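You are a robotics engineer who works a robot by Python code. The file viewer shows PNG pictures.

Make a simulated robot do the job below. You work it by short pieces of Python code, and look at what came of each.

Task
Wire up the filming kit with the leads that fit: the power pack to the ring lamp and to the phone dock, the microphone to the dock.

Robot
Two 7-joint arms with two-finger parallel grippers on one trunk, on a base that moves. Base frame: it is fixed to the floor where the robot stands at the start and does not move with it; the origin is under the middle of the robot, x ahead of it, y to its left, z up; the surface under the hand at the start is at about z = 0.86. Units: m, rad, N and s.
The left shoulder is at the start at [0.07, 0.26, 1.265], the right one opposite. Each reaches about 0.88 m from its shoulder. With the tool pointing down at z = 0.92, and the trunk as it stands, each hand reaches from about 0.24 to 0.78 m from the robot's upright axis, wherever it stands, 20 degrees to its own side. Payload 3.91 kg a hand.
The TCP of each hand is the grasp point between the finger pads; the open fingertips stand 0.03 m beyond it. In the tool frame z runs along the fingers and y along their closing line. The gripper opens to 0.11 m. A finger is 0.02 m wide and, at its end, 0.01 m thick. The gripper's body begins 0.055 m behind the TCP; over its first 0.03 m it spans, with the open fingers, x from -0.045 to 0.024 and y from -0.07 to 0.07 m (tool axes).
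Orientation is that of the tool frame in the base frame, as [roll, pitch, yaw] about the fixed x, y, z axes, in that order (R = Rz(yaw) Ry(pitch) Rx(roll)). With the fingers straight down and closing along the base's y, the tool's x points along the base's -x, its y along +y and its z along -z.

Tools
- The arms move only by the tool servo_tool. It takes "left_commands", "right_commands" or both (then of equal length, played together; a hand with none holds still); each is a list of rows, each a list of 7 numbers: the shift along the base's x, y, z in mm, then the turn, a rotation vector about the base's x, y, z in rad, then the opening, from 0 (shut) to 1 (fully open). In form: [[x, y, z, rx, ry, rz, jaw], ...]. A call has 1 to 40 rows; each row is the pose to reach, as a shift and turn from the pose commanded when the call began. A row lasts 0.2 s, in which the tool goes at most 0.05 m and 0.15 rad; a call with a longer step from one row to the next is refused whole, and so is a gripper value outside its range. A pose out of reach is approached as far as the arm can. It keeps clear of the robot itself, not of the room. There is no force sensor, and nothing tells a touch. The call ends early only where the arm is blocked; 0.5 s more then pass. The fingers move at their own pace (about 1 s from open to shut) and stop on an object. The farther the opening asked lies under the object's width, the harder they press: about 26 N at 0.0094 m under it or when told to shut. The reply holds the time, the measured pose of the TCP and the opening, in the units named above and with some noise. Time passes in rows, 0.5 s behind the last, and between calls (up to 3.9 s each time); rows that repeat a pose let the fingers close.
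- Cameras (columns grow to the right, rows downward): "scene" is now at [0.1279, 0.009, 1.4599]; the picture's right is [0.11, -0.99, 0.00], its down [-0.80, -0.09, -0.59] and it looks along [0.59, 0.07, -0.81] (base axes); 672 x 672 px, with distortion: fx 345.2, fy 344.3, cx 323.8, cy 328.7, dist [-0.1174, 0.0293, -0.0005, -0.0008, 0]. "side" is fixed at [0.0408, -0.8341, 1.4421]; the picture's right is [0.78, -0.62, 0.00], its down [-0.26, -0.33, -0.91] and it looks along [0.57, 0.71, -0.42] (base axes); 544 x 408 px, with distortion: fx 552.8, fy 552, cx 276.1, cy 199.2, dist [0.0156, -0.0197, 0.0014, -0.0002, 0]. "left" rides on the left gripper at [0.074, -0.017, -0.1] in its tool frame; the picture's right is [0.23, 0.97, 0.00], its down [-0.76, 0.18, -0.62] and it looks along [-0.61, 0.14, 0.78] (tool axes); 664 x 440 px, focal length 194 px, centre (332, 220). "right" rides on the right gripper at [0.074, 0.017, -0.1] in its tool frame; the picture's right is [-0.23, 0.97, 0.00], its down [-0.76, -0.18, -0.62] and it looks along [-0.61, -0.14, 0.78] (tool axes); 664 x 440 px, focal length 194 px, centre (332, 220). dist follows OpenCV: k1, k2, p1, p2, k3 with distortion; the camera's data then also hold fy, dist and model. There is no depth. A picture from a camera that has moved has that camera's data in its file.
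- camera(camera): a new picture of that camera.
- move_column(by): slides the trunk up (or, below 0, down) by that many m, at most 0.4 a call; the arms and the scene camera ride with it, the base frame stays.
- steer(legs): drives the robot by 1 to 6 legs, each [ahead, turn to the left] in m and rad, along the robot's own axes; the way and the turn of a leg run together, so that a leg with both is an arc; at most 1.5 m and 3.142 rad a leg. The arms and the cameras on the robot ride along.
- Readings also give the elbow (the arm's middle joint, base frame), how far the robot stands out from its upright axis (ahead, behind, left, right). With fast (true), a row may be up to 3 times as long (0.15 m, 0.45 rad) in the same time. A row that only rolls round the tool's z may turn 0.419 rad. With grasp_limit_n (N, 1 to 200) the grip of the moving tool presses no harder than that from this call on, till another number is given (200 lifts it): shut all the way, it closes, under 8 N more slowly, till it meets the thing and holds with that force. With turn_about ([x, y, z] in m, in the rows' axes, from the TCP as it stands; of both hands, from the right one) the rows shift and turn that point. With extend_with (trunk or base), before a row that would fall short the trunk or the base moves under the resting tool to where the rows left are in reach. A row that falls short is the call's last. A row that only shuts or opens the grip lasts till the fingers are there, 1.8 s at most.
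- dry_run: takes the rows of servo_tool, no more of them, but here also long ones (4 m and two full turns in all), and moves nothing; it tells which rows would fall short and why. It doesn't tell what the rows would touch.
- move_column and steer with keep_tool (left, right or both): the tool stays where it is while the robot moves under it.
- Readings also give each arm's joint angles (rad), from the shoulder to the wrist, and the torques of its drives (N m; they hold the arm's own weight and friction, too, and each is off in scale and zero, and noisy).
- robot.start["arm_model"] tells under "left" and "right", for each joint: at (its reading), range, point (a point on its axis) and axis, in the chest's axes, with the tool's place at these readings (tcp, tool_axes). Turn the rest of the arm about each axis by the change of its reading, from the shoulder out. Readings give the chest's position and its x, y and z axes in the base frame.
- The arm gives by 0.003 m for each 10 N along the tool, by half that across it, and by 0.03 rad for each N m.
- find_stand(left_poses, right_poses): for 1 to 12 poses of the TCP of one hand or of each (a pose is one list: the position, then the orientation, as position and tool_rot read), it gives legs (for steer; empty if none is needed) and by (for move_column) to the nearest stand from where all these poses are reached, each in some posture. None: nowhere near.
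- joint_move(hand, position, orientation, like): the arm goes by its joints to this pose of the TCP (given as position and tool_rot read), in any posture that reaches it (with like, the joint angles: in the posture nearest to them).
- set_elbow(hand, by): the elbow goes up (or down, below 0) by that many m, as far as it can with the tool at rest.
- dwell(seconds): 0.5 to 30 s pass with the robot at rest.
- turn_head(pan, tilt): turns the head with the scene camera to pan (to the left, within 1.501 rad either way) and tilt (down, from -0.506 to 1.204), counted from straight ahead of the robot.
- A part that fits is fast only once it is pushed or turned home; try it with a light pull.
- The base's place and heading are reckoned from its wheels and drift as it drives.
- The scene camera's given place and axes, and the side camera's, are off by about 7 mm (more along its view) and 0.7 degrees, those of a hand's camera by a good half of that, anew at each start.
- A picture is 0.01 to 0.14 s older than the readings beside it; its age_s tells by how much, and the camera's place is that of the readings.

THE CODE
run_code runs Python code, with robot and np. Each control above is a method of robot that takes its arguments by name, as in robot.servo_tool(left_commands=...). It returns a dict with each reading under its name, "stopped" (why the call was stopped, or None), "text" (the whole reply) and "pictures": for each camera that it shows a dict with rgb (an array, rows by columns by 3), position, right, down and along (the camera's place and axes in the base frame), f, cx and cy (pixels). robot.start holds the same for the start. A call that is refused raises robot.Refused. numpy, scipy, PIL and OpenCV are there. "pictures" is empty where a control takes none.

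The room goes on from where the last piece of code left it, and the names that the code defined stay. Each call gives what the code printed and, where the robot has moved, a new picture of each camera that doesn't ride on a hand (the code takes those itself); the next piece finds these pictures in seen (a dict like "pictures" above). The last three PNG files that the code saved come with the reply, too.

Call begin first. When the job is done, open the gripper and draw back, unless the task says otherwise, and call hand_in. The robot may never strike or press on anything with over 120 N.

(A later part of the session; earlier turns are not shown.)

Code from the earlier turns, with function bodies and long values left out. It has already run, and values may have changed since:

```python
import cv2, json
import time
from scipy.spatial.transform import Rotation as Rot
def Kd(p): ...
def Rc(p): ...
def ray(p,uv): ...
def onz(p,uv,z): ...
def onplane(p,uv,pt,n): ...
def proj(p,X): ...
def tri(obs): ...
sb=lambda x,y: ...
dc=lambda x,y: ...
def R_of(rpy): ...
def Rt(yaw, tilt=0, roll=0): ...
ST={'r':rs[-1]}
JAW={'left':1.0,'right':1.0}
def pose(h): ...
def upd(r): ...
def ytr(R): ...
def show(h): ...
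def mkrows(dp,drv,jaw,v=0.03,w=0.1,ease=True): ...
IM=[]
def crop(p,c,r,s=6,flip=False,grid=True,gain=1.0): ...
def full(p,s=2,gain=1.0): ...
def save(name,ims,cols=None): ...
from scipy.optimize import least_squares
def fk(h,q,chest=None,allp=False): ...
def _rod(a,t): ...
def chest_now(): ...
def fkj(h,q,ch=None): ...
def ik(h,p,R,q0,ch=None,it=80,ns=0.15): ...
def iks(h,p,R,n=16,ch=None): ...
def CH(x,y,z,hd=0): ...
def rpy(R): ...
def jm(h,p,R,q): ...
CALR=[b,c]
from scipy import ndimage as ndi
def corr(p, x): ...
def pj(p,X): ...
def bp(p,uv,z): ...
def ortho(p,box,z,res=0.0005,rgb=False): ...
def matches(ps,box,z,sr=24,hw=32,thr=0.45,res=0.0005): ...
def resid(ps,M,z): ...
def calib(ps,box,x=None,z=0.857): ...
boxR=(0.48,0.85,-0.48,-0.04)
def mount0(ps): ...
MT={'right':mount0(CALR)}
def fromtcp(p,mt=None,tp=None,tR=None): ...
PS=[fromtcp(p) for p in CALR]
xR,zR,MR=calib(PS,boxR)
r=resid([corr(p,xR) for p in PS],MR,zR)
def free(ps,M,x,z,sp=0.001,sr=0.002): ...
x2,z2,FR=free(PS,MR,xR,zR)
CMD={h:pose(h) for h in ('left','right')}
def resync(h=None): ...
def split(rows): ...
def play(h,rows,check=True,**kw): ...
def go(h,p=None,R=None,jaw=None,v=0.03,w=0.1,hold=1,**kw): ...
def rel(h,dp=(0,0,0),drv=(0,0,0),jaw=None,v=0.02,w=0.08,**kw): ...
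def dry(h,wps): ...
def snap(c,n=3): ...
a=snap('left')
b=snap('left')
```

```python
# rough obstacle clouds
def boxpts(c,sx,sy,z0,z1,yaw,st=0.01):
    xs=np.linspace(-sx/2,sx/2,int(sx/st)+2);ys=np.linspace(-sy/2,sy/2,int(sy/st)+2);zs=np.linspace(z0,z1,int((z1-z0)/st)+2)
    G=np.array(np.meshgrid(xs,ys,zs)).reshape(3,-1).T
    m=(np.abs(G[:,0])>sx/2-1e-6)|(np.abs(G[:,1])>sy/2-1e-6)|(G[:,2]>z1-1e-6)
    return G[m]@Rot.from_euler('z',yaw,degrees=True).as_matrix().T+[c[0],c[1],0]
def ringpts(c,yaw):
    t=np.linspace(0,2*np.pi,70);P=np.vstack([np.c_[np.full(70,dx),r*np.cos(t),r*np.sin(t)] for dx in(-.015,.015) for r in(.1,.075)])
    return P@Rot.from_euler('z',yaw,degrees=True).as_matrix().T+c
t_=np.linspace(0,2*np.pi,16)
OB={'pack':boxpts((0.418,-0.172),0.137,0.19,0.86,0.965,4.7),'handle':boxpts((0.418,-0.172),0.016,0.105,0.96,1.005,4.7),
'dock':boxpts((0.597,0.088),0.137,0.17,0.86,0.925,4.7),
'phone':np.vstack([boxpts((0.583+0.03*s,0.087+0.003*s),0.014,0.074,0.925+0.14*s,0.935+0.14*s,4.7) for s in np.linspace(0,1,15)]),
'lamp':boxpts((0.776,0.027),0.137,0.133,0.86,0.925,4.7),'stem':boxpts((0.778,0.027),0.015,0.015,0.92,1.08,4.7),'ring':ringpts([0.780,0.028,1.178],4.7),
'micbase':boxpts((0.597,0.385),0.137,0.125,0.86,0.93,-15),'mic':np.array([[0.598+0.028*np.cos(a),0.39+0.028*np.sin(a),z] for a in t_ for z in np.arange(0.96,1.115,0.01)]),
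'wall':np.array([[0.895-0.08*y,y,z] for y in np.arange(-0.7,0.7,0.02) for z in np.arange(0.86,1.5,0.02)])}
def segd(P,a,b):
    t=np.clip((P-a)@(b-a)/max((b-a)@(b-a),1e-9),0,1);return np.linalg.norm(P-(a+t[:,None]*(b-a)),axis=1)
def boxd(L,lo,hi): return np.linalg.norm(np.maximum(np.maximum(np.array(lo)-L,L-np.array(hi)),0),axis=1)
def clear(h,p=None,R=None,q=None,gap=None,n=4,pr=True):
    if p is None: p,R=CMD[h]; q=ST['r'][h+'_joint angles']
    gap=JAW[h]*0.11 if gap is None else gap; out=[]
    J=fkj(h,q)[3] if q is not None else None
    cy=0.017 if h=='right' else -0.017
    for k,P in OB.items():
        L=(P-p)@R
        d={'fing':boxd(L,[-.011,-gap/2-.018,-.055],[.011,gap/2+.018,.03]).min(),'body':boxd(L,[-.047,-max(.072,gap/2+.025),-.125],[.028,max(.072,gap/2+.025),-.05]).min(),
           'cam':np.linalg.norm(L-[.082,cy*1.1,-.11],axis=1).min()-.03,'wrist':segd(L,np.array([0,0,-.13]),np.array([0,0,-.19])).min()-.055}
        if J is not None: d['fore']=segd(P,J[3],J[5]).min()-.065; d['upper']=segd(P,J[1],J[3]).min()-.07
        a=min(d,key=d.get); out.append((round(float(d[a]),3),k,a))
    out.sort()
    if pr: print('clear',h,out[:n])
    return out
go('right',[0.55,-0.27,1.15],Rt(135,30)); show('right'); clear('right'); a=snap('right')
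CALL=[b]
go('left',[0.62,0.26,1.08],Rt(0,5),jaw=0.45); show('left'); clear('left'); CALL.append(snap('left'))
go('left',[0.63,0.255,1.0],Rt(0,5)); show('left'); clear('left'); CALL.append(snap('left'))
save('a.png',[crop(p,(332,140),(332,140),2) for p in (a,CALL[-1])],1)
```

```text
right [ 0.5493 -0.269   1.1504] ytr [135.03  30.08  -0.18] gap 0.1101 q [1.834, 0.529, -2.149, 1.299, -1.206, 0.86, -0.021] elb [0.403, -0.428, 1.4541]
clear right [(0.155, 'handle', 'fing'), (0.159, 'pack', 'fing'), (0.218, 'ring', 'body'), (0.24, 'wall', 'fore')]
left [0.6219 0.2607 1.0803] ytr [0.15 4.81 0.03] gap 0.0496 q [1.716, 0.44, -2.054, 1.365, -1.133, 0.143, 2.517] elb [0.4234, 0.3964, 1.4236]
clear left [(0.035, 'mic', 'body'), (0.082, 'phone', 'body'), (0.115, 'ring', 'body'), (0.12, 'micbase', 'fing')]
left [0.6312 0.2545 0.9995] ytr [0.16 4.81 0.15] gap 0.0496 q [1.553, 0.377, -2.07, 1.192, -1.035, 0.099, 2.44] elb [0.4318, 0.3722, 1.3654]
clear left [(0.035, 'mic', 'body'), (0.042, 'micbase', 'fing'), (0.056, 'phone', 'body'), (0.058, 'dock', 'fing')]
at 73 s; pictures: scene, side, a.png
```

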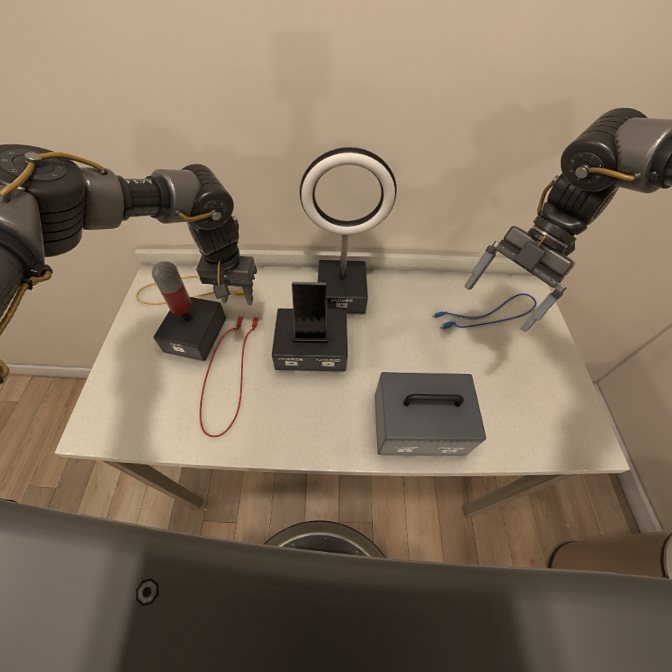

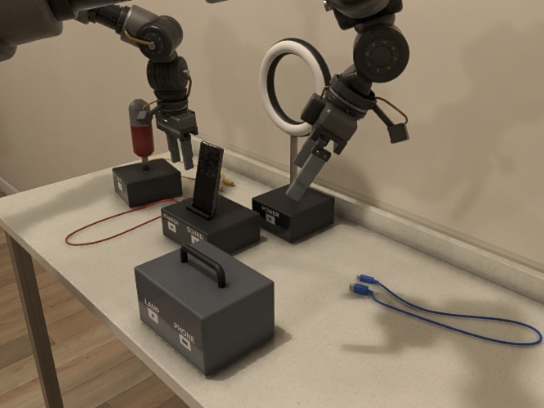

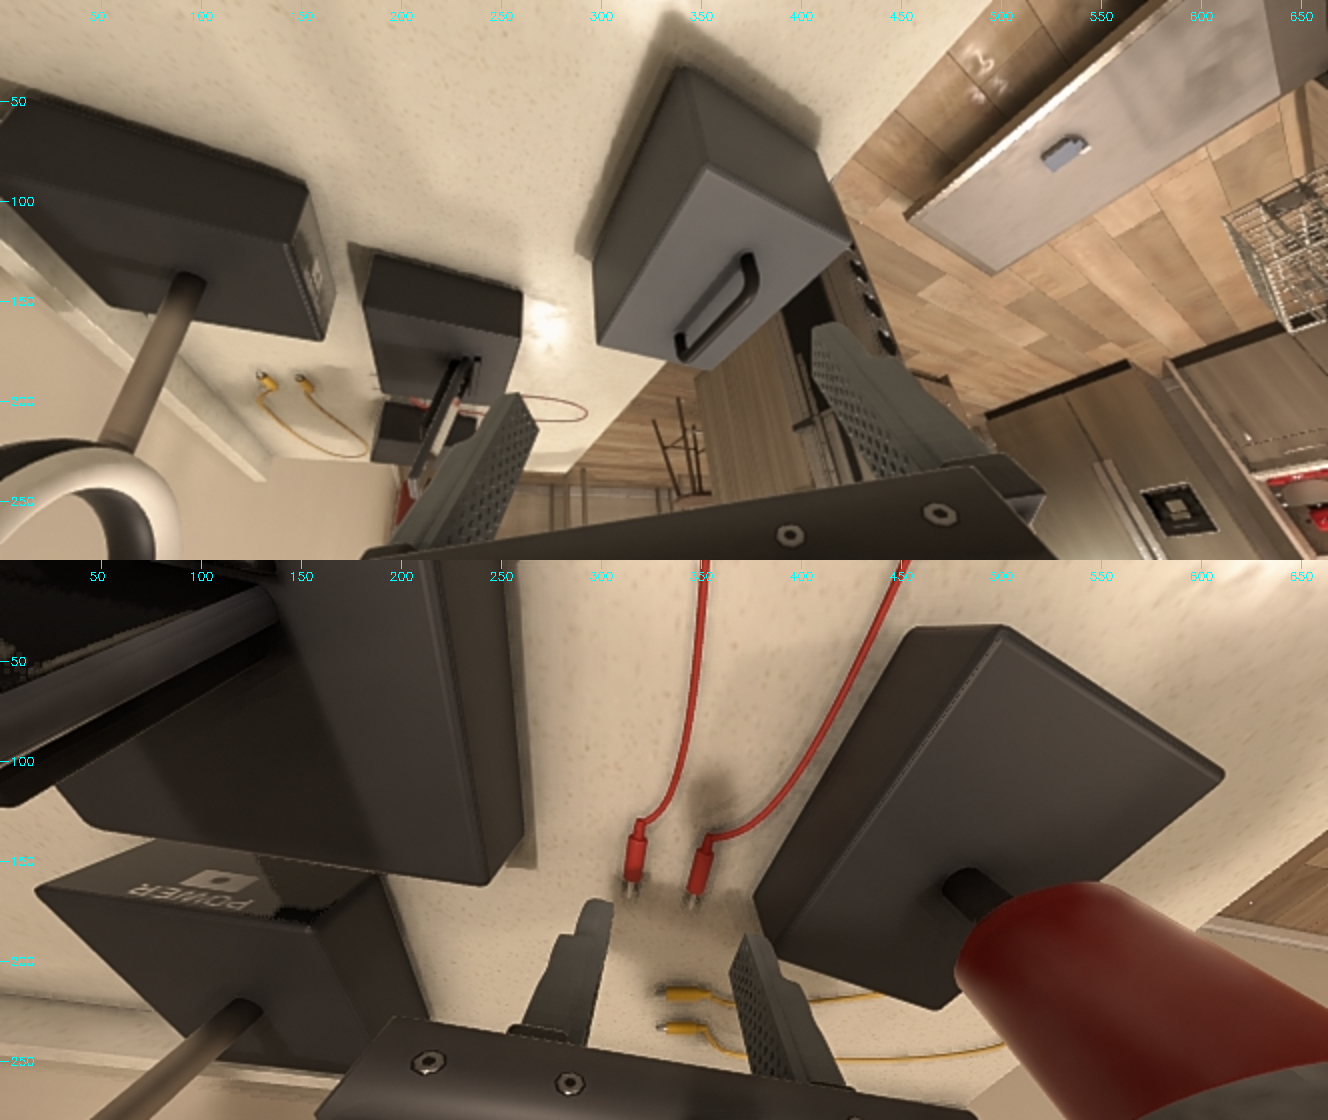

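```python
go('right',[0.58,-0.27,1.10],Rt(30,15))
for p,R in [([0.67,0.255,0.95],Rt(0,10)),([0.71,0.25,0.97],Rt(10,15)),([0.66,0.25,0.92],Rt(-5,15))]:
    o=clear('left',np.array(p),R); 
    if o[0][0]<0.015: continue
    go('left',p,R); show('left'); clear('left'); CALL.append(snap('left'))
ims=[]
for p in CALL[-3:]:
    ims+= [crop(p,proj(p,[0.655,0.27,0.865]),45,6),crop(p,proj(p,[0.775,0.315,0.865]),45,6)]
save('a.png',ims,2)
```

```text
clear left [(0.018, 'micbase', 'fing'), (0.034, 'dock', 'fing'), (0.039, 'mic', 'body'), (0.056, 'phone', 'body')]
left [0.6701 0.2549 0.9509] ytr [ 0.09  9.63 -0.03] gap 0.0496 q [1.426, 0.279, -2.1, 0.911, -0.899, 0.105, 2.325] elb [0.4361, 0.3393, 1.3264]
clear left [(0.018, 'micbase', 'fing'), (0.034, 'dock', 'fing'), (0.039, 'mic', 'body'), (0.056, 'phone', 'body')]
clear left [(0.055, 'micbase', 'fing'), (0.056, 'phone', 'cam'), (0.062, 'mic', 'body'), (0.065, 'dock', 'fing')]
left [0.7102 0.2493 0.9709] ytr [10.34 14.84 -0.03] gap 0.0496 q [1.419, 0.204, -2.059, 0.745, -0.92, 0.07, 2.423] elb [0.4396, 0.3109, 1.3219]
clear left [(0.055, 'micbase', 'fing'), (0.056, 'phone', 'cam'), (0.062, 'mic', 'body'), (0.065, 'dock', 'fing')]
clear left [(0.013, 'micbase', 'fing'), (0.029, 'dock', 'fing'), (0.037, 'mic', 'body'), (0.055, 'phone', 'body')]
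at 81 s; pictures: scene, side, a.png
```

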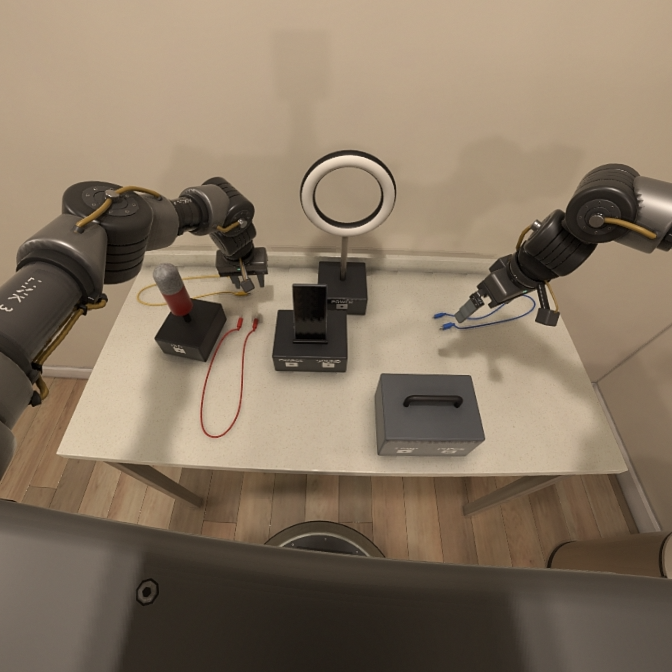

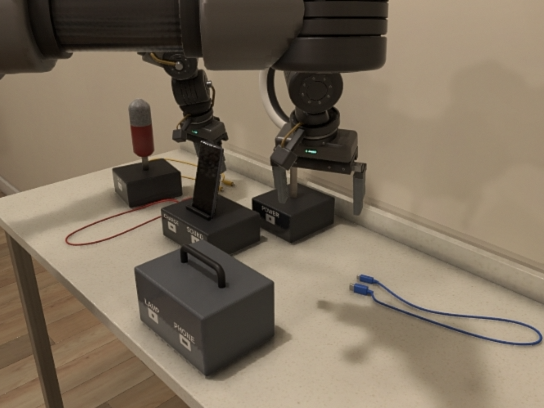

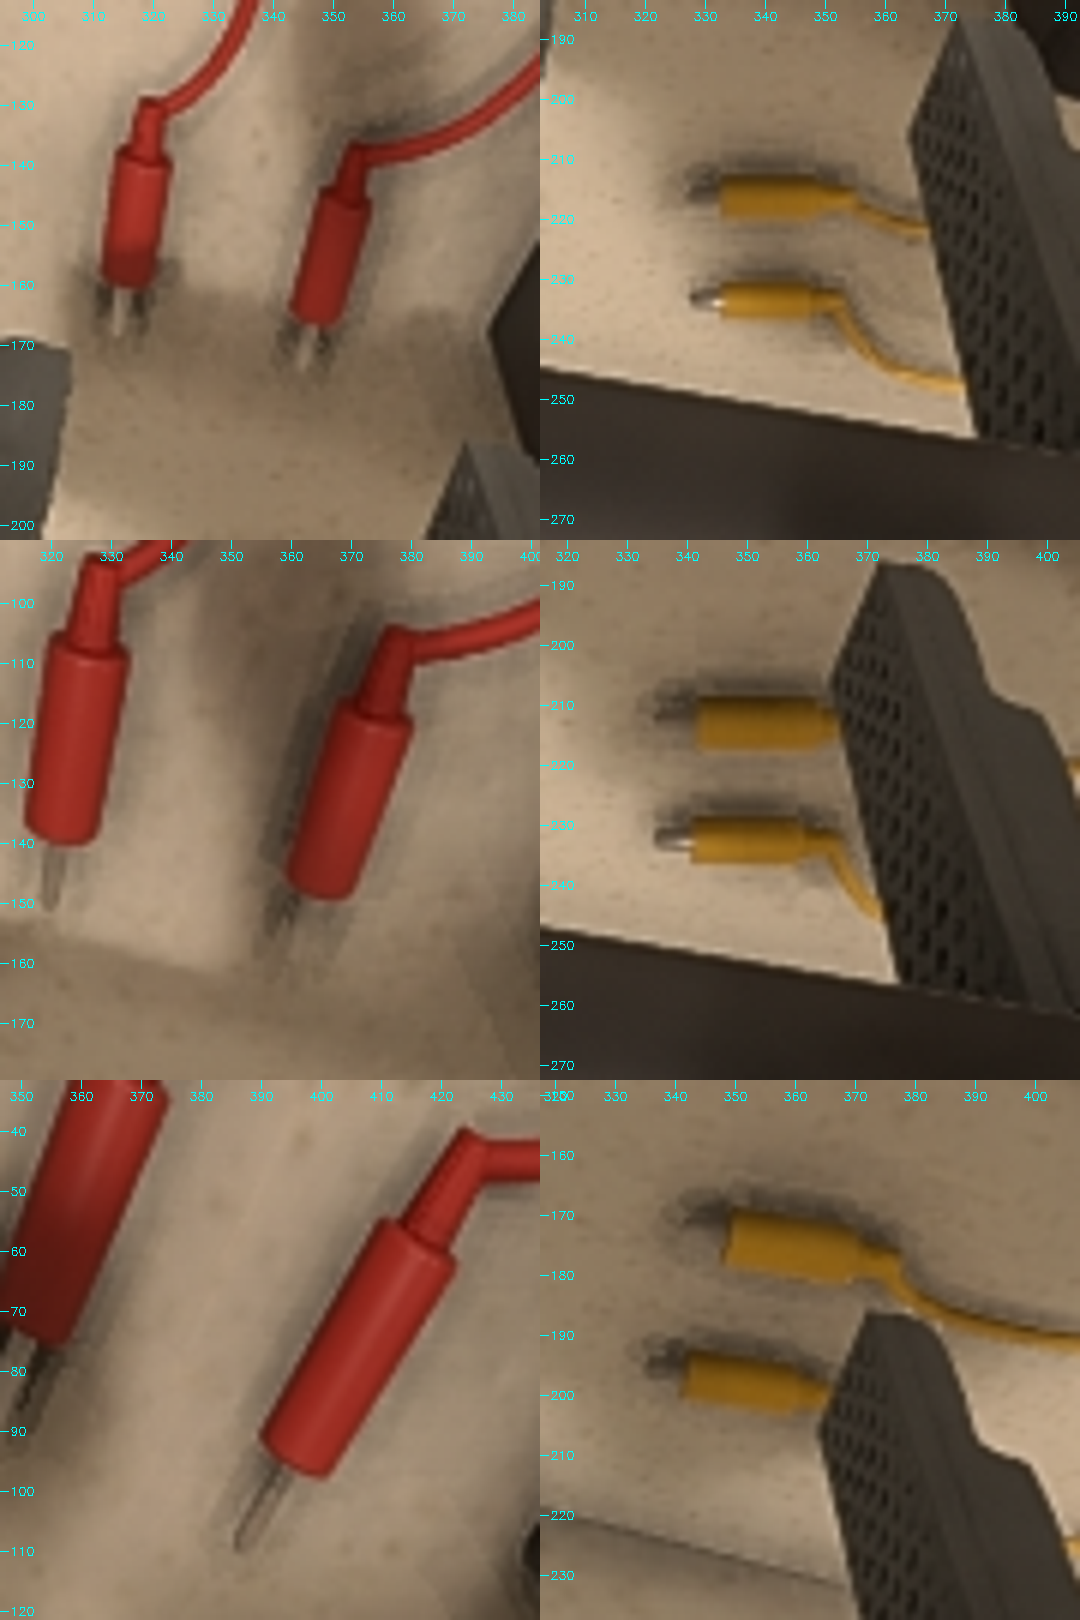

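```python
def sgo(h,p,R=None,minc=0.012,ign=(),**kw):
    p=np.array(p,float);p0,Ra=CMD[h];R=Ra if R is None else R
    rv=Rot.from_matrix(R@Ra.T).as_rotvec();n=int(max(2,np.linalg.norm(p-p0)/0.02,np.linalg.norm(rv)/0.15))+1
    q=np.array(ST['r'][h+'_joint angles']);worst=(9,)
    g=max(JAW[h],kw.get('jaw') or 0)*0.11
    for s in np.linspace(0,1,n)[1:]:
        pp=p0+(p-p0)*s;RR=Rot.from_rotvec(rv*s).as_matrix()@Ra
        q=ik(h,pp,RR,q,it=12,ns=0.0)[0]
        o=[x for x in clear(h,pp,RR,q,g,pr=False) if x[1] not in ign]; worst=min(worst,o[0])
    if worst[0]<minc: raise RuntimeError('clearance '+str(worst))
    r=go(h,p,R,**kw); o=[x for x in clear(h,pr=False) if x[1] not in ign]
    print(h,'at',p,ytr(R),'path',worst,'now',o[0]); return r
sgo('left',[0.66,0.25,1.02],Rt(0,5))
sgo('left',[0.48,0.25,1.02],Rt(0,5))
n0=len(CALL)
for p,R in [([0.46,0.25,0.96],Rt(0,0)),([0.46,0.36,0.94],Rt(0,10)),([0.47,0.42,0.92],Rt(-15,25)),([0.44,0.46,0.95],Rt(-45,5)),([0.44,0.30,0.95],Rt(40,5,-10)),([0.45,0.2,0.94],Rt(-40,10)),([0.47,0.13,0.92],Rt(0,20)),([0.48,0.07,0.93],Rt(-10,10))]:
    try:
        sgo('left',p,R); CALL.append(snap('left'))
    except RuntimeError as e: print(p,e)
show('left')
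save('a.png',[crop(p,(332,140),(332,140),1) for p in CALL[n0:]],2)
```

```text
left at [0.66 0.25 1.02] [-0.  5.  0.] path (0.045, 'mic', 'body') now (0.045, 'mic', 'body')
left at [0.48 0.25 1.02] [-0.  5.  0.] path (0.04, 'mic', 'body') now (0.074, 'mic', 'body')
left at [0.46 0.25 0.96] [-0. -0.  0.] path (0.064, 'dock', 'fing') now (0.065, 'dock', 'fing')
left at [0.46 0.36 0.94] [-0. 10.  0.] path (0.039, 'micbase', 'fing') now (0.039, 'micbase', 'fing')
left at [0.47 0.42 0.92] [-15.  25.   0.] path (0.036, 'micbase', 'fing') now (0.041, 'micbase', 'fing')
left at [0.44 0.46 0.95] [-45.   5.   0.] path (0.047, 'micbase', 'fing') now (0.069, 'micbase', 'fing')
[0.44, 0.3, 0.95] dry: left hand would fall short: row 20, 21 (row 20: joint 5, 7 at its end (1 is at the shoulder); short by 0.008 m and 0.07 rad; another posture of the arm reaches the last pose; with extend_with the robot looks for a place from which the rows are in reach)
left at [0.45 0.2  0.94] [-40.  10.   0.] path (0.03, 'micbase', 'fing') now (0.06, 'dock', 'fing')
left at [0.47 0.13 0.92] [-0. 20.  0.] path (0.031, 'dock', 'fing') now (0.031, 'dock', 'fing')
left at [0.48 0.07 0.93] [-10.  10.   0.] path (0.024, 'dock', 'fing') now (0.024, 'dock', 'fing')
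left [0.4803 0.0699 0.9305] ytr [-9.77 10.14  0.03] gap 0.0496 q [1.267, 0.18, -1.866, 1.593, -1.161, -0.473, 2.78] elb [0.4266, 0.3009, 1.2757]
at 100 s; pictures: scene, side, a.png
```

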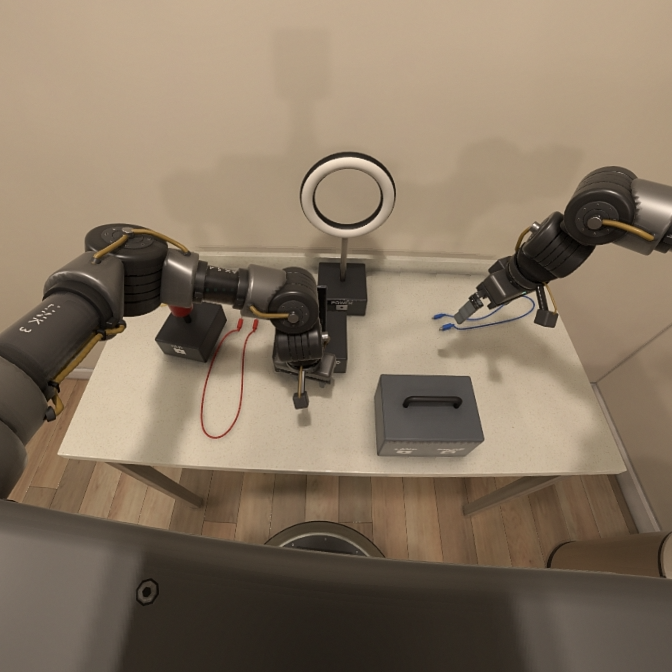

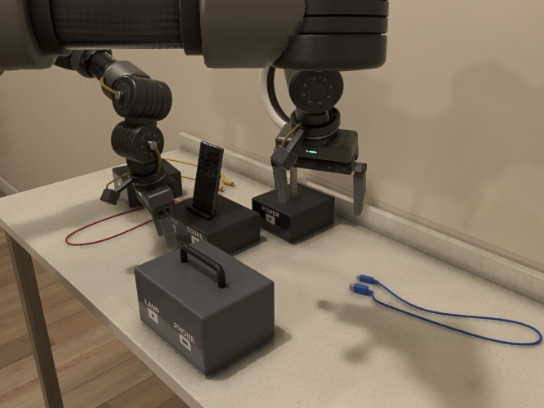

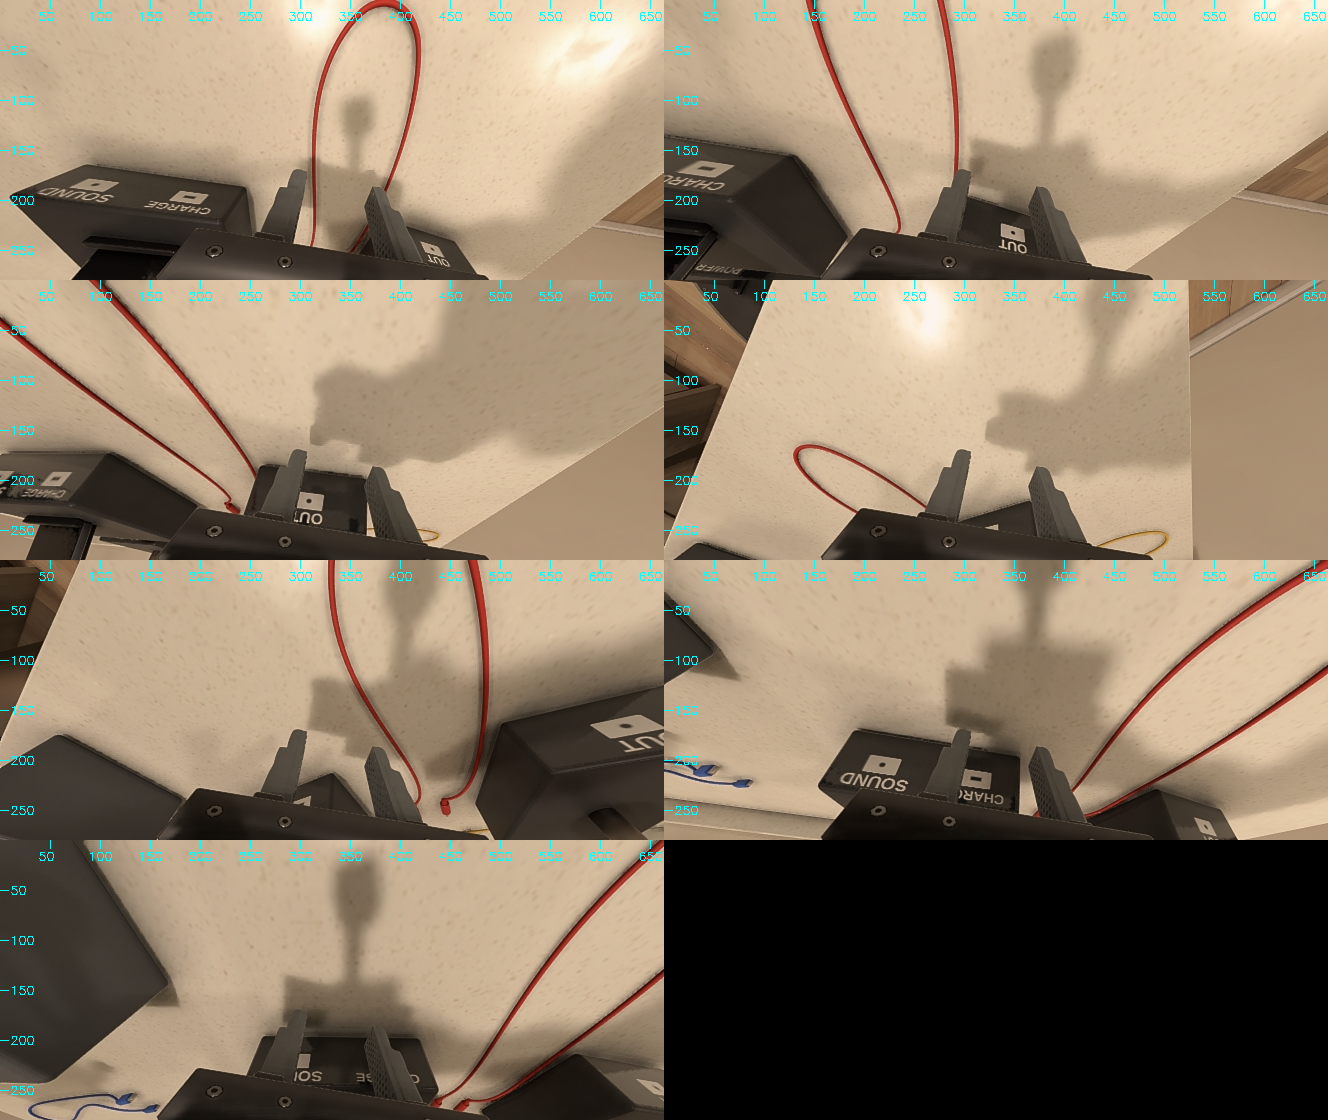

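```python
import scipy.sparse as sp, scipy.sparse.linalg as spl
RES=0.0005; ZT=0.860; HW=32; STEP=40
MT['left']=mount0(CALL); MT0={k:v for k,v in MT.items()}; FOC={'left':193.9,'right':193.9}
def setpose(p,t,R,f=None):
    q=dict(p);q['position']=np.array(t);q['right'],q['down'],q['along']=R.T;q['f']=FOC[p['cam']] if f is None else f;return q
def orth(R):
    U,_,Vt=np.linalg.svd(R);return U@Vt
def readtool(p):
    # tool pose from both readings (TCP and camera)
    t,R=MT0[p['cam']]; R2=orth(Rc(p))@R.T; Rm=Rot.from_matrix([R2,p['tR']]).mean().as_matrix()
    return 0.55*p['tp']+0.45*(p['position']-Rm@t),Rm
def gortho(p,z):
    c=p['position'];i0=int((c[0]-0.30)/RES);j0=int((c[1]-0.30)/RES);n=1200
    xs=(i0+np.arange(n))*RES;ys=(j0+np.arange(n))*RES
    R=Rc(p);dx=(xs-c[0]).astype(np.float32)[:,None];dy=(ys-c[1]).astype(np.float32)[None,:];dz=z-c[2]
    C=[dx*R[0,k]+dy*R[1,k]+dz*R[2,k] for k in range(3)]
    d=np.maximum(C[2],1e-3);mx=(C[0]/d*p['f']+p['cx']).astype(np.float32);my=(C[1]/d*p['f']+p['cy']).astype(np.float32)
    im=cv2.remap(p['rgb'].astype(np.float32),np.clip(mx,-9,700),np.clip(my,-9,500),cv2.INTER_CUBIC);g=im.mean(2)
    foot=np.sqrt(d**3/abs(dz))/p['f']
    u=xs[:,None]+0.079*ys[None,:];v=ys[None,:]-0.079*xs[:,None]
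    ok=(C[2]>0.02)&(mx>2)&(mx<661)&(my>2)&(my<290)&(g>105)&(g<240)&(im[...,0]>im[...,2]+15)&(im[...,2]>0.58*im[...,0])&(foot<0.0019)&(u>.305)&(u<.875)&(v>-.62)&(v<.57)
    ok=cv2.erode(ok.astype(np.uint8),np.ones((9,9),np.uint8))
    l=np.log(np.maximum(g,10)); hp=cv2.GaussianBlur(l,(0,0),1.2)-cv2.GaussianBlur(l,(0,0),3.5)
    hp=np.clip(hp,-0.02,0.02).astype(np.float32)*ok
    fr=cv2.blur(ok.astype(np.float32),(2*HW,2*HW));cells={}
    for I in range(-(-(i0+80)//STEP),(i0+n-80)//STEP):
        for J in range(-(-(j0+80)//STEP),(j0+n-80)//STEP):
            r,cc=I*STEP-i0,J*STEP-j0
            if fr[r,cc]>0.85: cells[(I,J)]=float(foot[r,cc]/fr[r,cc]**3)
    return dict(hp=hp,i0=i0,j0=j0,cells=cells)
def patch(o,k,m=0):
    r,c=k[0]*STEP-o['i0'],k[1]*STEP-o['j0'];return o['hp'][r-HW-m:r+HW+m+1,c-HW-m:c+HW+m+1]
def pmatch(o,k,T,sr,thr=0.4):
    s=cv2.matchTemplate(patch(o,k,sr),T,cv2.TM_CCOEFF_NORMED);a=np.unravel_index(s.argmax(),s.shape)
    if s[a]<thr or min(a)<1 or max(a)>2*sr-1: return None
    sub=lambda m,z0,p_:0.5*(m-p_)/(m-2*z0+p_)
    return np.array([k[0]*STEP+a[0]-sr+sub(s[a[0]-1,a[1]],s[a],s[a[0]+1,a[1]]),k[1]*STEP+a[1]-sr+sub(s[a[0],a[1]-1],s[a],s[a[0],a[1]+1])])*RES
def BA(raw,cur,sr,iters=8):
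    global ZT
    O=[gortho(p,ZT) for p in cur];ref={}
    for i,o in enumerate(O):
        for k,s in o['cells'].items():
            if k not in ref or s<ref[k][0]: ref[k]=(s,i)
    obs=[];L=[]
    for k,(s,i) in ref.items():
        T=patch(O[i],k);ob=[]
        for j,o in enumerate(O):
            if j!=i and k in o['cells']:
                m=pmatch(o,k,T,sr)
                if m is not None: ob.append((len(L),j,*pj(cur[j],[*m,ZT])[0][0]))
        if ob:
            X=np.array(k)*STEP*RES;obs+=ob+[(len(L),i,*pj(cur[i],[*X,ZT])[0][0])];L.append(X)
    obs=np.array(obs);li=obs[:,0].astype(int);ii=obs[:,1].astype(int);L=np.array(L);n=len(cur)
    ci=np.array([0 if p['cam']=='left' else 1 for p in cur]);names=['left','right']
    RT=[readtool(p) for p in raw];tp=np.array([a for a,b in RT]);tR=Rot.from_matrix([b for a,b in RT])
    T0=np.array([p['position'] for p in cur]);Rr=Rot.from_matrix([Rc(p) for p in cur])
    def f(v):
        d=v[:6*n].reshape(n,6);g=v[6*n:6*n+15];X=np.c_[L+v[6*n+15:].reshape(-1,2),np.full(len(L),ZT+g[14])]
        t=T0+d[:,:3];R=Rot.from_rotvec(d[:,3:])*Rr;Rm=R.as_matrix();G=g[:14].reshape(2,7)
        fo=(np.array([FOC[a] for a in names])*(1+G[:,6]))[ci]
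        c=np.einsum('nij,ni->nj',Rm[ii],X[li]-t[ii]);uv=c[:,:2]/c[:,2:]*fo[ii,None]+[332,220]
        mt=np.array([MT[a][0] for a in names])+G[:,:3];mR=Rot.from_rotvec(G[:,3:6])*Rot.from_matrix([MT[a][1] for a in names])
        Rt_=R*mR[ci].inv();pt=t-Rt_.apply(mt[ci])
        pr=np.c_[(pt-tp)/0.0007,(Rt_*tR.inv()).as_rotvec()/0.0015]
        m0=np.r_[((mt-[MT0[a][0] for a in names])/0.004).ravel(),((mR*Rot.from_matrix([MT0[a][1] for a in names]).inv()).as_rotvec()/0.007).ravel()]
        return np.r_[((uv-obs[:,2:])/0.15).ravel(),pr.ravel(),m0],(t,Rm,mt,mR,fo,pr,X)
    N=6*n+15+2*len(L);v=np.zeros(N);no=2*len(obs)
    for it in range(iters):
        r,_=f(v);rows=[];cols=[];vals=[];e=1e-6
        for a in range(6):
            w=v.copy();w[a:6*n:6]+=e;d=(f(w)[0]-r)/e
            rows+=[np.arange(no+6*n)];cols+=[np.r_[np.repeat(ii,2),np.repeat(np.arange(n),6)]*6+a];vals+=[d[:no+6*n]]
        for a in range(15):
            w=v.copy();w[6*n+a]+=e;d=(f(w)[0]-r)/e;nz=np.nonzero(d)[0];rows+=[nz];cols+=[np.full(len(nz),6*n+a)];vals+=[d[nz]]
        for a in range(2):
            w=v.copy();w[6*n+15+a::2]+=e;d=(f(w)[0]-r)/e;rows+=[np.arange(no)];cols+=[6*n+15+2*np.repeat(li,2)+a];vals+=[d[:no]]
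        J=sp.csr_matrix((np.concatenate(vals),(np.concatenate(rows),np.concatenate(cols))),shape=(len(r),N))
        rn=np.linalg.norm(r[:no].reshape(-1,2),axis=1);sc=max(1.5,np.median(rn)*2)
        W=np.r_[np.repeat(1/(1+(rn/sc)**2),2),np.ones(len(r)-no)]
        H=(J.T@sp.diags(W)@J+sp.eye(N)*1e-2).tocsc();v-=spl.spsolve(H,J.T@(W*r))
    r,(t,Rm,mt,mR,fo,pr,X)=f(v);G=v[6*n:6*n+14].reshape(2,7);ZT=X[0,2]
    for a,nm in enumerate(names): MT[nm]=(mt[a],mR[a].as_matrix());FOC[nm]*=1+G[a,6]
    print('obs',len(obs),'med px',np.median(np.linalg.norm(r[:no].reshape(-1,2),axis=1))*.15,'ZT',ZT,FOC,'prior rms',pr.std(0),[ (MT[a][0]-MT0[a][0])*1000 for a in names],[Rot.from_matrix(MT[a][1]@MT0[a][1].T).as_rotvec()*1000 for a in names])
    return [setpose(p,t[i],Rm[i]) for i,p in enumerate(cur)],pr,np.bincount(ii,minlength=n)
def prior(p):
    tp,tR=readtool(p);t,R=MT[p['cam']];return setpose(p,tp+tR@t,tR@R)
RAW=CALR+CALL[1:]
t0=time.time();CUR=[prior(p) for p in RAW]
CUR,pr,cnt=BA(RAW,CUR,24);print(time.time()-t0)
CUR,pr,cnt=BA(RAW,CUR,8)
print(np.c_[[p['id'] for p in RAW],cnt,pr*[.7,.7,.7,1.5,1.5,1.5]].round(1))
```

```text
obs 2365 med px 0.041219390153909095 ZT 0.8596509552027959 {'left': np.float64(194.21078401052333), 'right': np.float64(194.61272679152344)} prior rms [0.6434 0.5841 0.4294 0.8789 0.6339 0.381 ] [array([ 1.4469, -5.3424, -3.9063]), array([ 0.0657,  0.8231, -0.0817])] [array([ -2.6428,  -5.1158, -11.0108]), array([-1.6559,  1.0907,  2.6507])]
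11.402396440505981
obs 2401 med px 0.0370815798604347 ZT 0.8597360438180376 {'left': np.float64(194.1738320365071), 'right': np.float64(194.62890301034864)} prior rms [0.6402 0.5937 0.4323 0.871  0.6336 0.3881] [array([ 1.3632, -5.4027, -3.9616]), array([ 0.0357,  0.8474, -0.0482])] [array([ -2.7307,  -5.2706, -11.1323]), array([-1.619 ,  1.0572,  2.9652])]
[[  1.  184.    0.5  -0.4  -0.2   1.6   2.3   0.1]
 [  2.  152.   -0.3  -0.9   0.5   0.8   0.6  -0.6]
 [  3.  106.   -0.1  -0.5   0.1   2.4   1.    0.9]
 [  4.  111.   -0.1   1.    0.3  -0.6   0.6  -0.3]
 [  5.  160.    0.2   0.1  -0.4  -0.7   2.3  -0.8]
 [  6.  127.    0.5   0.4   0.    0.4   0.2  -0.2]
 [  7.  163.   -0.8  -0.2  -0.1   0.7   1.4  -0.1]
 [  8.  170.   -0.3   0.   -0.1   0.4   1.5   0.2]
 [  9.  169.    0.    0.6  -0.3   4.3  -1.    0.2]
 [ 10.  156.    0.2   0.1  -0.1   2.5  -0.2  -0.3]
 [ 14.   40.   -0.6  -0.4   0.4  -0.6   0.6  -0.5]
 [ 15.   36.    0.1  -0.2   0.   -0.6  -0.6  -1. ]
 [ 16.   37.    0.3  -0.3  -0.3  -0.3   0.1   1.1]
 [ 17.   34.   -0.4   0.3  -0.3   0.7   0.1  -0.4]
 [ 18.  140.    0.9  -0.5   0.4  -0.2   0.4   0.1]
 [ 19.  138.   -0.9   0.3  -0.3  -0.    0.2   1. ]
 [ 20.  105.    0.3   0.1   0.4   1.1  -0.5   0.7]
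 [ 21.  106.   -0.3   0.3   0.3   0.8  -1.   -0. ]
 [ 22.   69.   -0.    0.2  -0.3  -0.5  -1.2   0.5]
 [ 23.  102.    0.6   0.2   0.3  -1.    0.5  -0.1]
 [ 24.   96.    0.2  -0.2  -0.3  -1.    0.5  -0.6]]
at 100 s; pictures: none, as the robot has not moved
```

```python
def toolof(p):
    t,R=MT[p['cam']];tR=Rc(p)@R.T;return p['position']-tR@t,tR
def ov(p,c,r,s,lines=(),pts=(),gain=1.0,col=(0,255,0)):
    a=crop(p,c,r,s,gain=gain);r=(r,r) if np.isscalar(r) else r
    x0,y0=int(round(c[0]))-r[0],int(round(c[1]))-r[1]
    T=lambda X:((pj(p,np.array(X,float))[0]-[x0,y0]+.5)*s*16-8).round().astype(np.int32)
    for l in lines: cv2.polylines(a,[T(l)],False,col,1,cv2.LINE_AA,4)
    for X in pts:
        u=T(X)[0];cv2.circle(a,tuple(map(int,u)),32,(0,255,255),-1,cv2.LINE_AA,4)
    return a
def fingl(p):
    tp,tR=toolof(p);g=p['gap']/2;out=[]
    for s in(-1,1):
        out.append(np.array([[.01,s*g,-.02],[.01,s*g,.03],[-.01,s*g,.03],[-.01,s*g,-.02]])@tR.T+tp)
        out.append(np.array([[.01,s*g,.03],[.01,s*(g+.01),.03],[.01,s*(g+.01),.0]])@tR.T+tp)
    return out
BY={p['id']:p for p in CUR}
save('a.png',[ov(BY[18],(340,200),(110,45),6,fingl(BY[18]),gain=1.5),ov(BY[5],(340,200),(110,45),6,fingl(BY[5]),gain=1.5)],1)
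SK0={'OUT':[0.528,0.405,0.892],'CHARGE':[0.520,0.122,0.892],'SOUND':[0.527,0.04,0.892],'POWER':[0.708,0.021,0.892]}
ims=[]
for k,ids in {'OUT':[19,20,22],'CHARGE':[18,19,23],'SOUND':[18,23,20],'POWER':[1,14,15]}.items():
    for i in ids: ims.append(crop(BY[i],pj(BY[i],SK0[k])[0][0],(40,28),6))
save('b.png',ims,3)
```

```text
Traceback (most recent call last):
  File "code21", line 19, in <module>
    save('a.png',[ov(BY[18],(340,200),(110,45),6,fingl(BY[18]),gain=1.5),ov(BY[5],(340,200),(110,45),6,fingl(BY[5]),gain=1.5)],1)
                                                                                                       ~~~~~^^^^^^^
  File "code21", line 13, in fingl
    tp,tR=toolof(p);g=p['gap']/2;out=[]
                      ~^^^^^^^
KeyError: 'gap'
at 100 s; pictures: none, as the robot has not moved
```

```python
for p in CUR: p.setdefault('gap',0.11)
save('a.png',[ov(BY[18],(340,200),(110,45),6,fingl(BY[18]),gain=1.5),ov(BY[5],(340,200),(110,45),6,fingl(BY[5]),gain=1.5)],1)
SK0={'OUT':[0.528,0.405,0.892],'CHARGE':[0.520,0.122,0.892],'SOUND':[0.527,0.04,0.892],'POWER':[0.708,0.021,0.892]}
ims=[]
for k,ids in {'OUT':[19,20,22],'CHARGE':[18,19,23],'SOUND':[18,23,20],'POWER':[1,14,15]}.items():
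    for i in ids: ims.append(crop(BY[i],pj(BY[i],SK0[k])[0][0],(40,28),6))
save('b.png',ims,3)
```

```text
at 100 s; pictures: a.png, b.png
```

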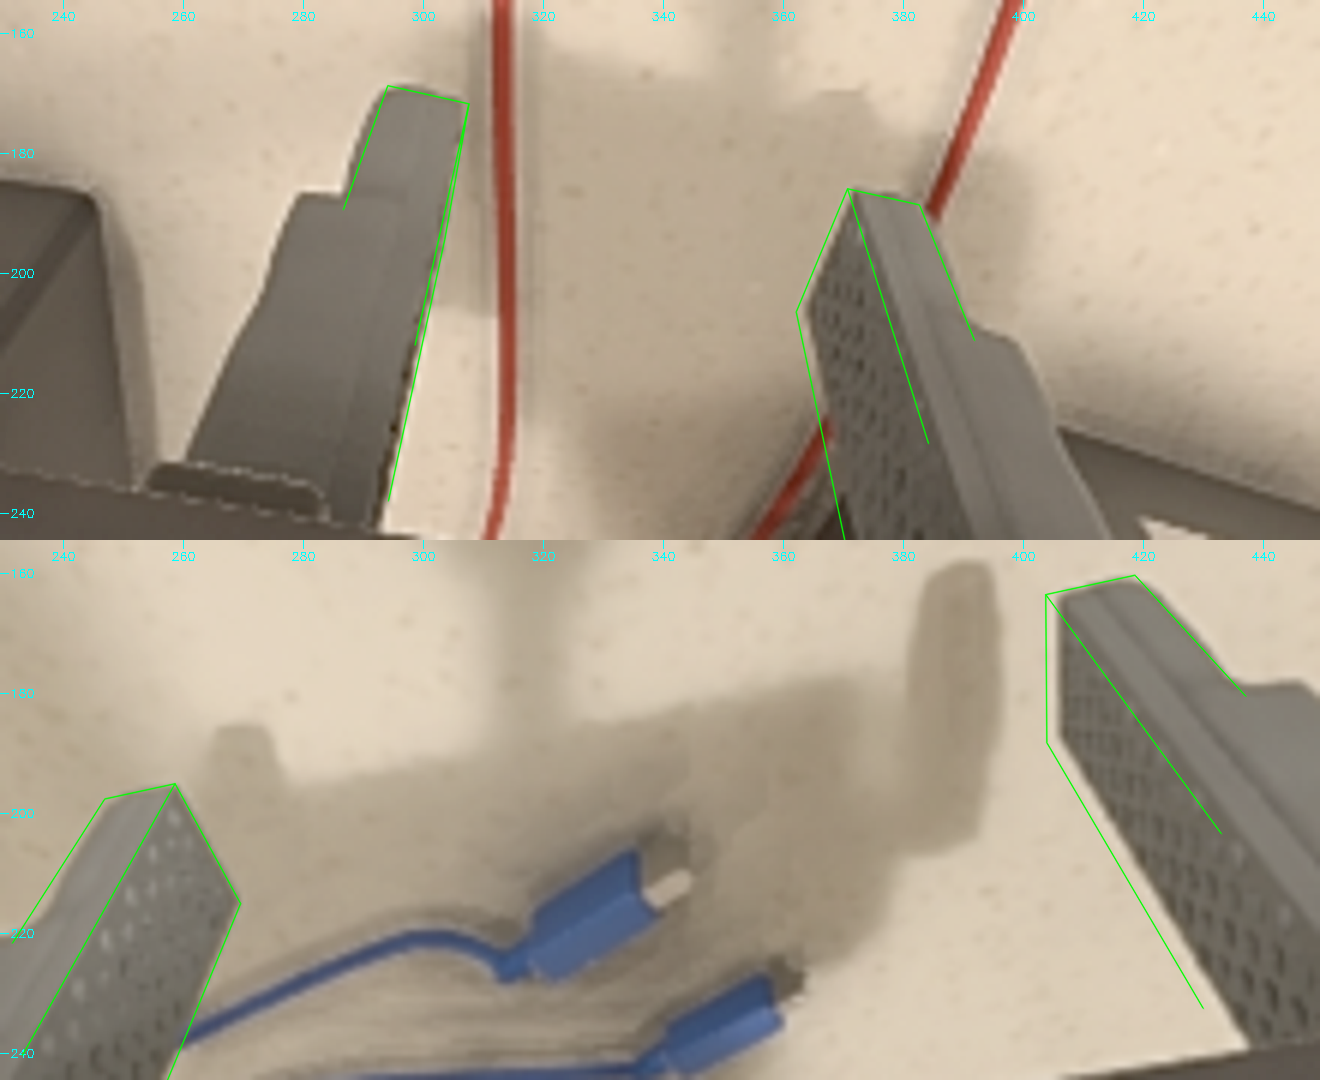

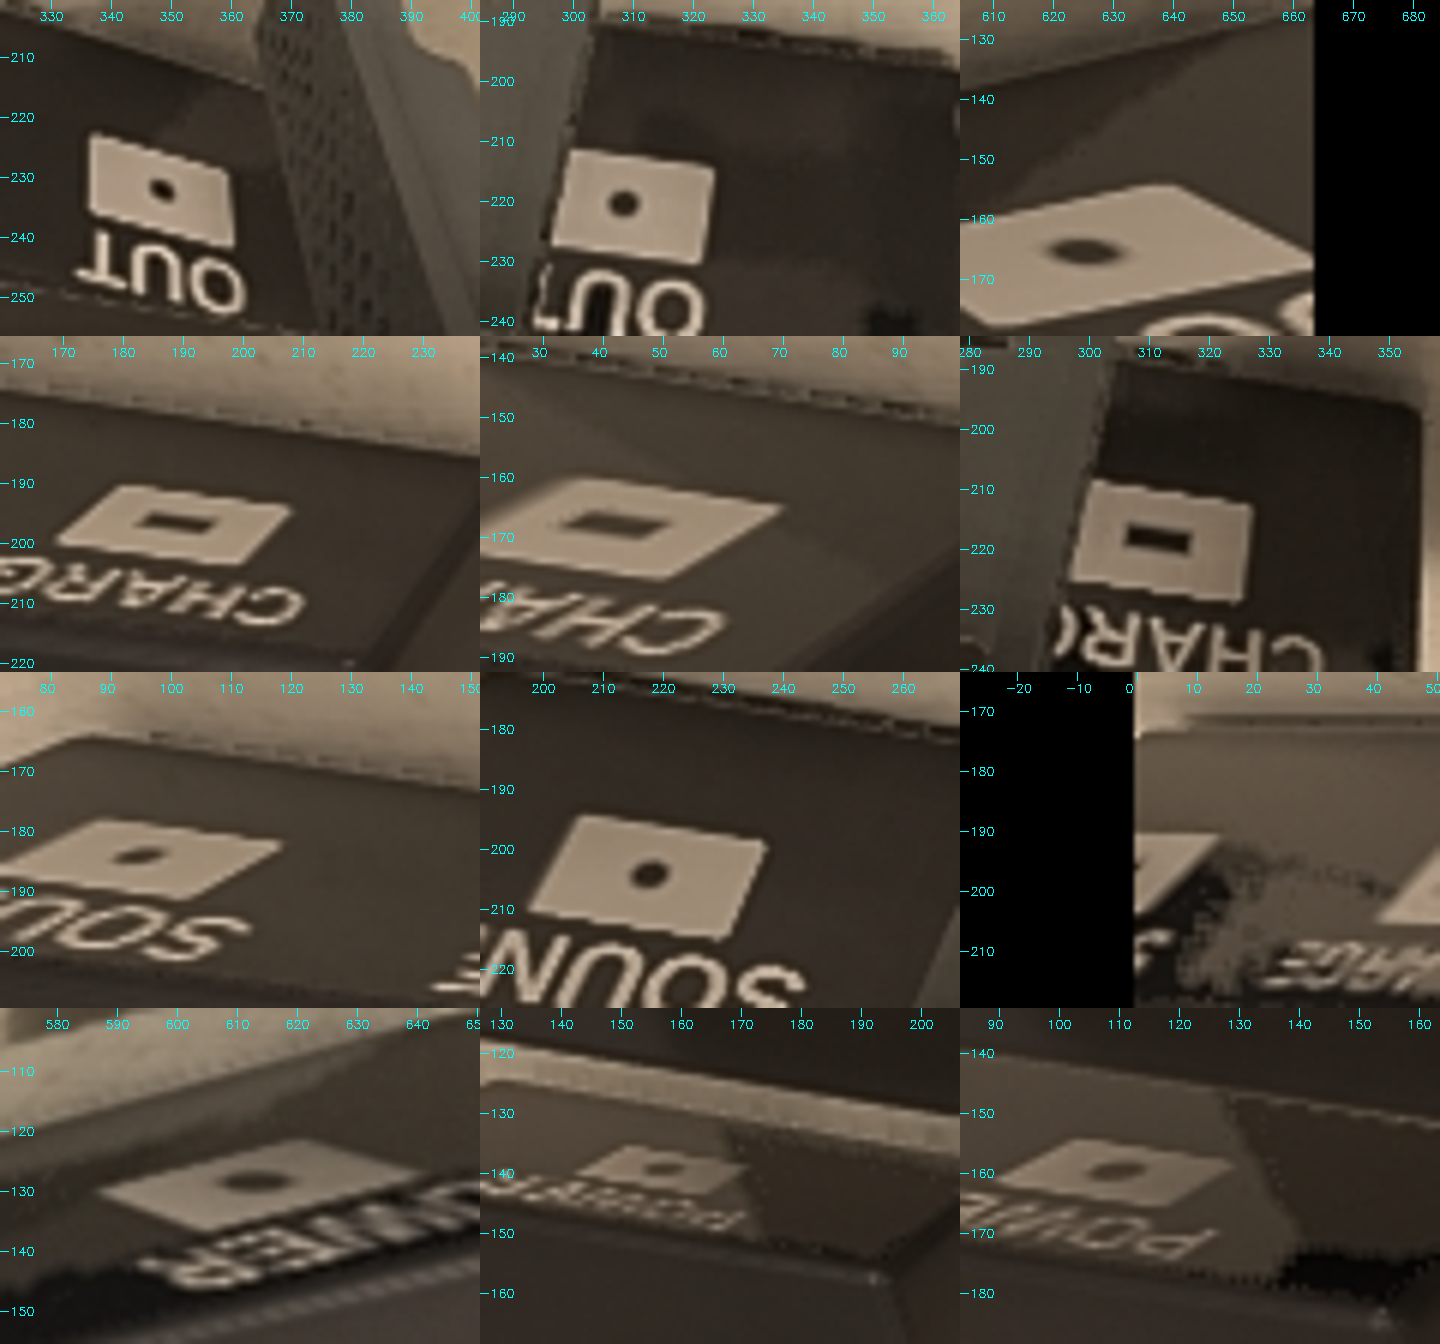

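```python
def axes(yaw):
    a=np.radians(yaw);return np.array([np.cos(a),np.sin(a),0]),np.array([-np.sin(a),np.cos(a),0]),np.array([0,0,1.])
def plate(s,W=0.024,H=0.020):
    n,l,u=axes(s[3]);c=np.array(s[:3]);return np.array([c+l*a*W/2+u*b*H/2 for a,b in[(-1,-1),(1,-1),(1,1),(-1,1),(-1,-1)]])
def edgepts(p,s,W,H,rng=3.0,thr=12):
    g=p['rgb'].astype(np.float32).mean(2);Q=pj(p,plate(s,W,H))[0];cen=Q[:4].mean(0);out=[]
    for e in range(4):
        A,B=Q[e],Q[e+1];L=np.linalg.norm(B-A);d=(B-A)/L;nn=np.array([d[1],-d[0]]);nn*=np.sign(nn@(A-cen))
        for t in np.linspace(0.15,0.85,max(4,int(L*0.7))):
            P0=A+(B-A)*t;ts=np.arange(-rng-1,rng+1.01,0.25);S=P0+ts[:,None]*nn
            if S.min()<1 or S[:,0].max()>662: continue
            v=ndi.map_coordinates(g,[S[:,1],S[:,0]],order=1);gr=-ndi.gaussian_filter1d(v,2,order=1)*4
            k=4+np.argmax(gr[4:-4])
            if gr[k]<thr or gr[k]<gr[k-1] or gr[k]<gr[k+1]: continue
            out.append((e,*(P0+(ts[k]+0.25*0.5*(gr[k-1]-gr[k+1])/(gr[k-1]-2*gr[k]+gr[k+1]))*nn)))
    return np.array(out).reshape(-1,3)
def fitplate(ps,s,W=0.024,H=0.020,free=(0,1,2,3,4,5),rngs=(3,2,1.25),pr=True):
    x=np.r_[s[:4],W,H].astype(float);free=list(free)
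    for rng in rngs:
        E=[edgepts(p,x[:4],x[4],x[5],rng) for p in ps]
        def f(v,sep=False):
            y=x.copy();y[free]=v;r=[]
            for p,e in zip(ps,E):
                Q=pj(p,plate(y[:4],y[4],y[5]))[0];k=e[:,0].astype(int);d=Q[k+1]-Q[k];d/=np.linalg.norm(d,axis=1)[:,None];w=e[:,1:]-Q[k]
                r.append(d[:,0]*w[:,1]-d[:,1]*w[:,0])
            return r if sep else np.concatenate(r)
        o=least_squares(f,x[free],loss='cauchy',f_scale=0.3,x_scale=np.array([.001,.001,.001,1,.001,.001])[free]);x[free]=o.x
    if pr: print(x,[(len(r),round(float(np.median(np.abs(r))),2)) for r in f(o.x,True) if len(r)])
    return x
SK={}
for k,ob,yw in [('OUT',{19:(348.3,231.8),20:(308.5,220.3),22:(625,165.2)},-15),('CHARGE',{18:(189,196.3),19:(42,167.8),23:(311.3,218.3)},4.7),('SOUND',{18:(94.7,184),23:(217.7,204)},4.7),('POWER',{1:(612,128.3),14:(156.5,139.3),15:(109.5,159.3)},4.7)]:
    X,r=tri([(BY[i],uv) for i,uv in ob.items()]);print(k,X,r)
    SK[k]=fitplate([BY[i] for i in ob],[*X,yw])
print(np.degrees(np.arctan2(-(SK['CHARGE'][0]-SK['SOUND'][0]),SK['CHARGE'][1]-SK['SOUND'][1])))
# top views of plugs
def top(p,c,r,z,res=0.0002,gain=1.0,lines=()):
    a=ortho(p,(c[0]-r,c[0]+r,c[1]-r,c[1]+r),z,res,True)[::-1,::-1].copy();n=a.shape[0]
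    if gain!=1: a=(255*(a/255.)**(1/gain)).astype(np.uint8)
    T=lambda x,y:(a.shape[1]-1-(y-(c[1]-r))/res,n-1-(x-(c[0]-r))/res)
    for x in np.arange(np.ceil((c[0]-r)*100)/100,c[0]+r,0.01):
        Y=int(round(T(x,0)[1]));cv2.line(a,(0,Y),(8,Y),(0,255,255));cv2.putText(a,'%d'%round(x*1000),(10,Y+4),0,0.4,(0,255,255),1)
    for y in np.arange(np.ceil((c[1]-r)*100)/100,c[1]+r,0.01):
        X=int(round(T(0,y)[0]));cv2.line(a,(X,0),(X,8),(0,255,255));cv2.putText(a,'%d'%round(y*1000),(X-14,20),0,0.4,(0,255,255),1)
    for l in lines: cv2.polylines(a,[(np.array([T(q[0],q[1]) for q in l])*16).round().astype(np.int32)],False,(0,255,0),1,cv2.LINE_AA,4)
    return a
save('a.png',[top(BY[16],(0.65,0.265),0.05,0.866),top(BY[17],(0.65,0.265),0.05,0.866),top(BY[17],(0.775,0.315),0.05,0.866),top(BY[15],(0.775,0.315),0.05,0.866),top(BY[2],(0.715,-0.255),0.05,0.866),top(BY[9],(0.715,-0.255),0.05,0.866)],2)
```

```text
OUT [0.5271 0.389  0.8998] [array([0.3, 0.1]), array([-0.2, -0.1]), array([-0.3,  0.1])]
[ 0.5278  0.3909  0.8999 -6.8831  0.0247  0.0182] [(38, 0.14), (56, 0.15), (85, 0.09)]
CHARGE [0.5196 0.1156 0.8997] [array([-0. ,  0.1]), array([-0.1, -0. ]), array([ 0.1, -0.1])]
[0.5197 0.1167 0.9    3.6386 0.0262 0.0181] [(58, 0.15), (82, 0.09), (61, 0.15)]
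SOUND [0.5266 0.0318 0.8995] [array([ 0.1, -0. ]), array([-0.,  0.])]
[0.5271 0.0321 0.8996 4.8261 0.028  0.0182] [(74, 0.11), (70, 0.11)]
POWER [0.7045 0.0128 0.8997] [array([-0.1,  0.5]), array([ 0.3, -0.3]), array([-0.4,  0. ])]
[0.7049 0.0137 0.8998 4.1479 0.0282 0.0182] [(78, 0.08), (42, 0.13), (60, 0.11)]
4.9976635475852635
at 100 s; pictures: a.png
```

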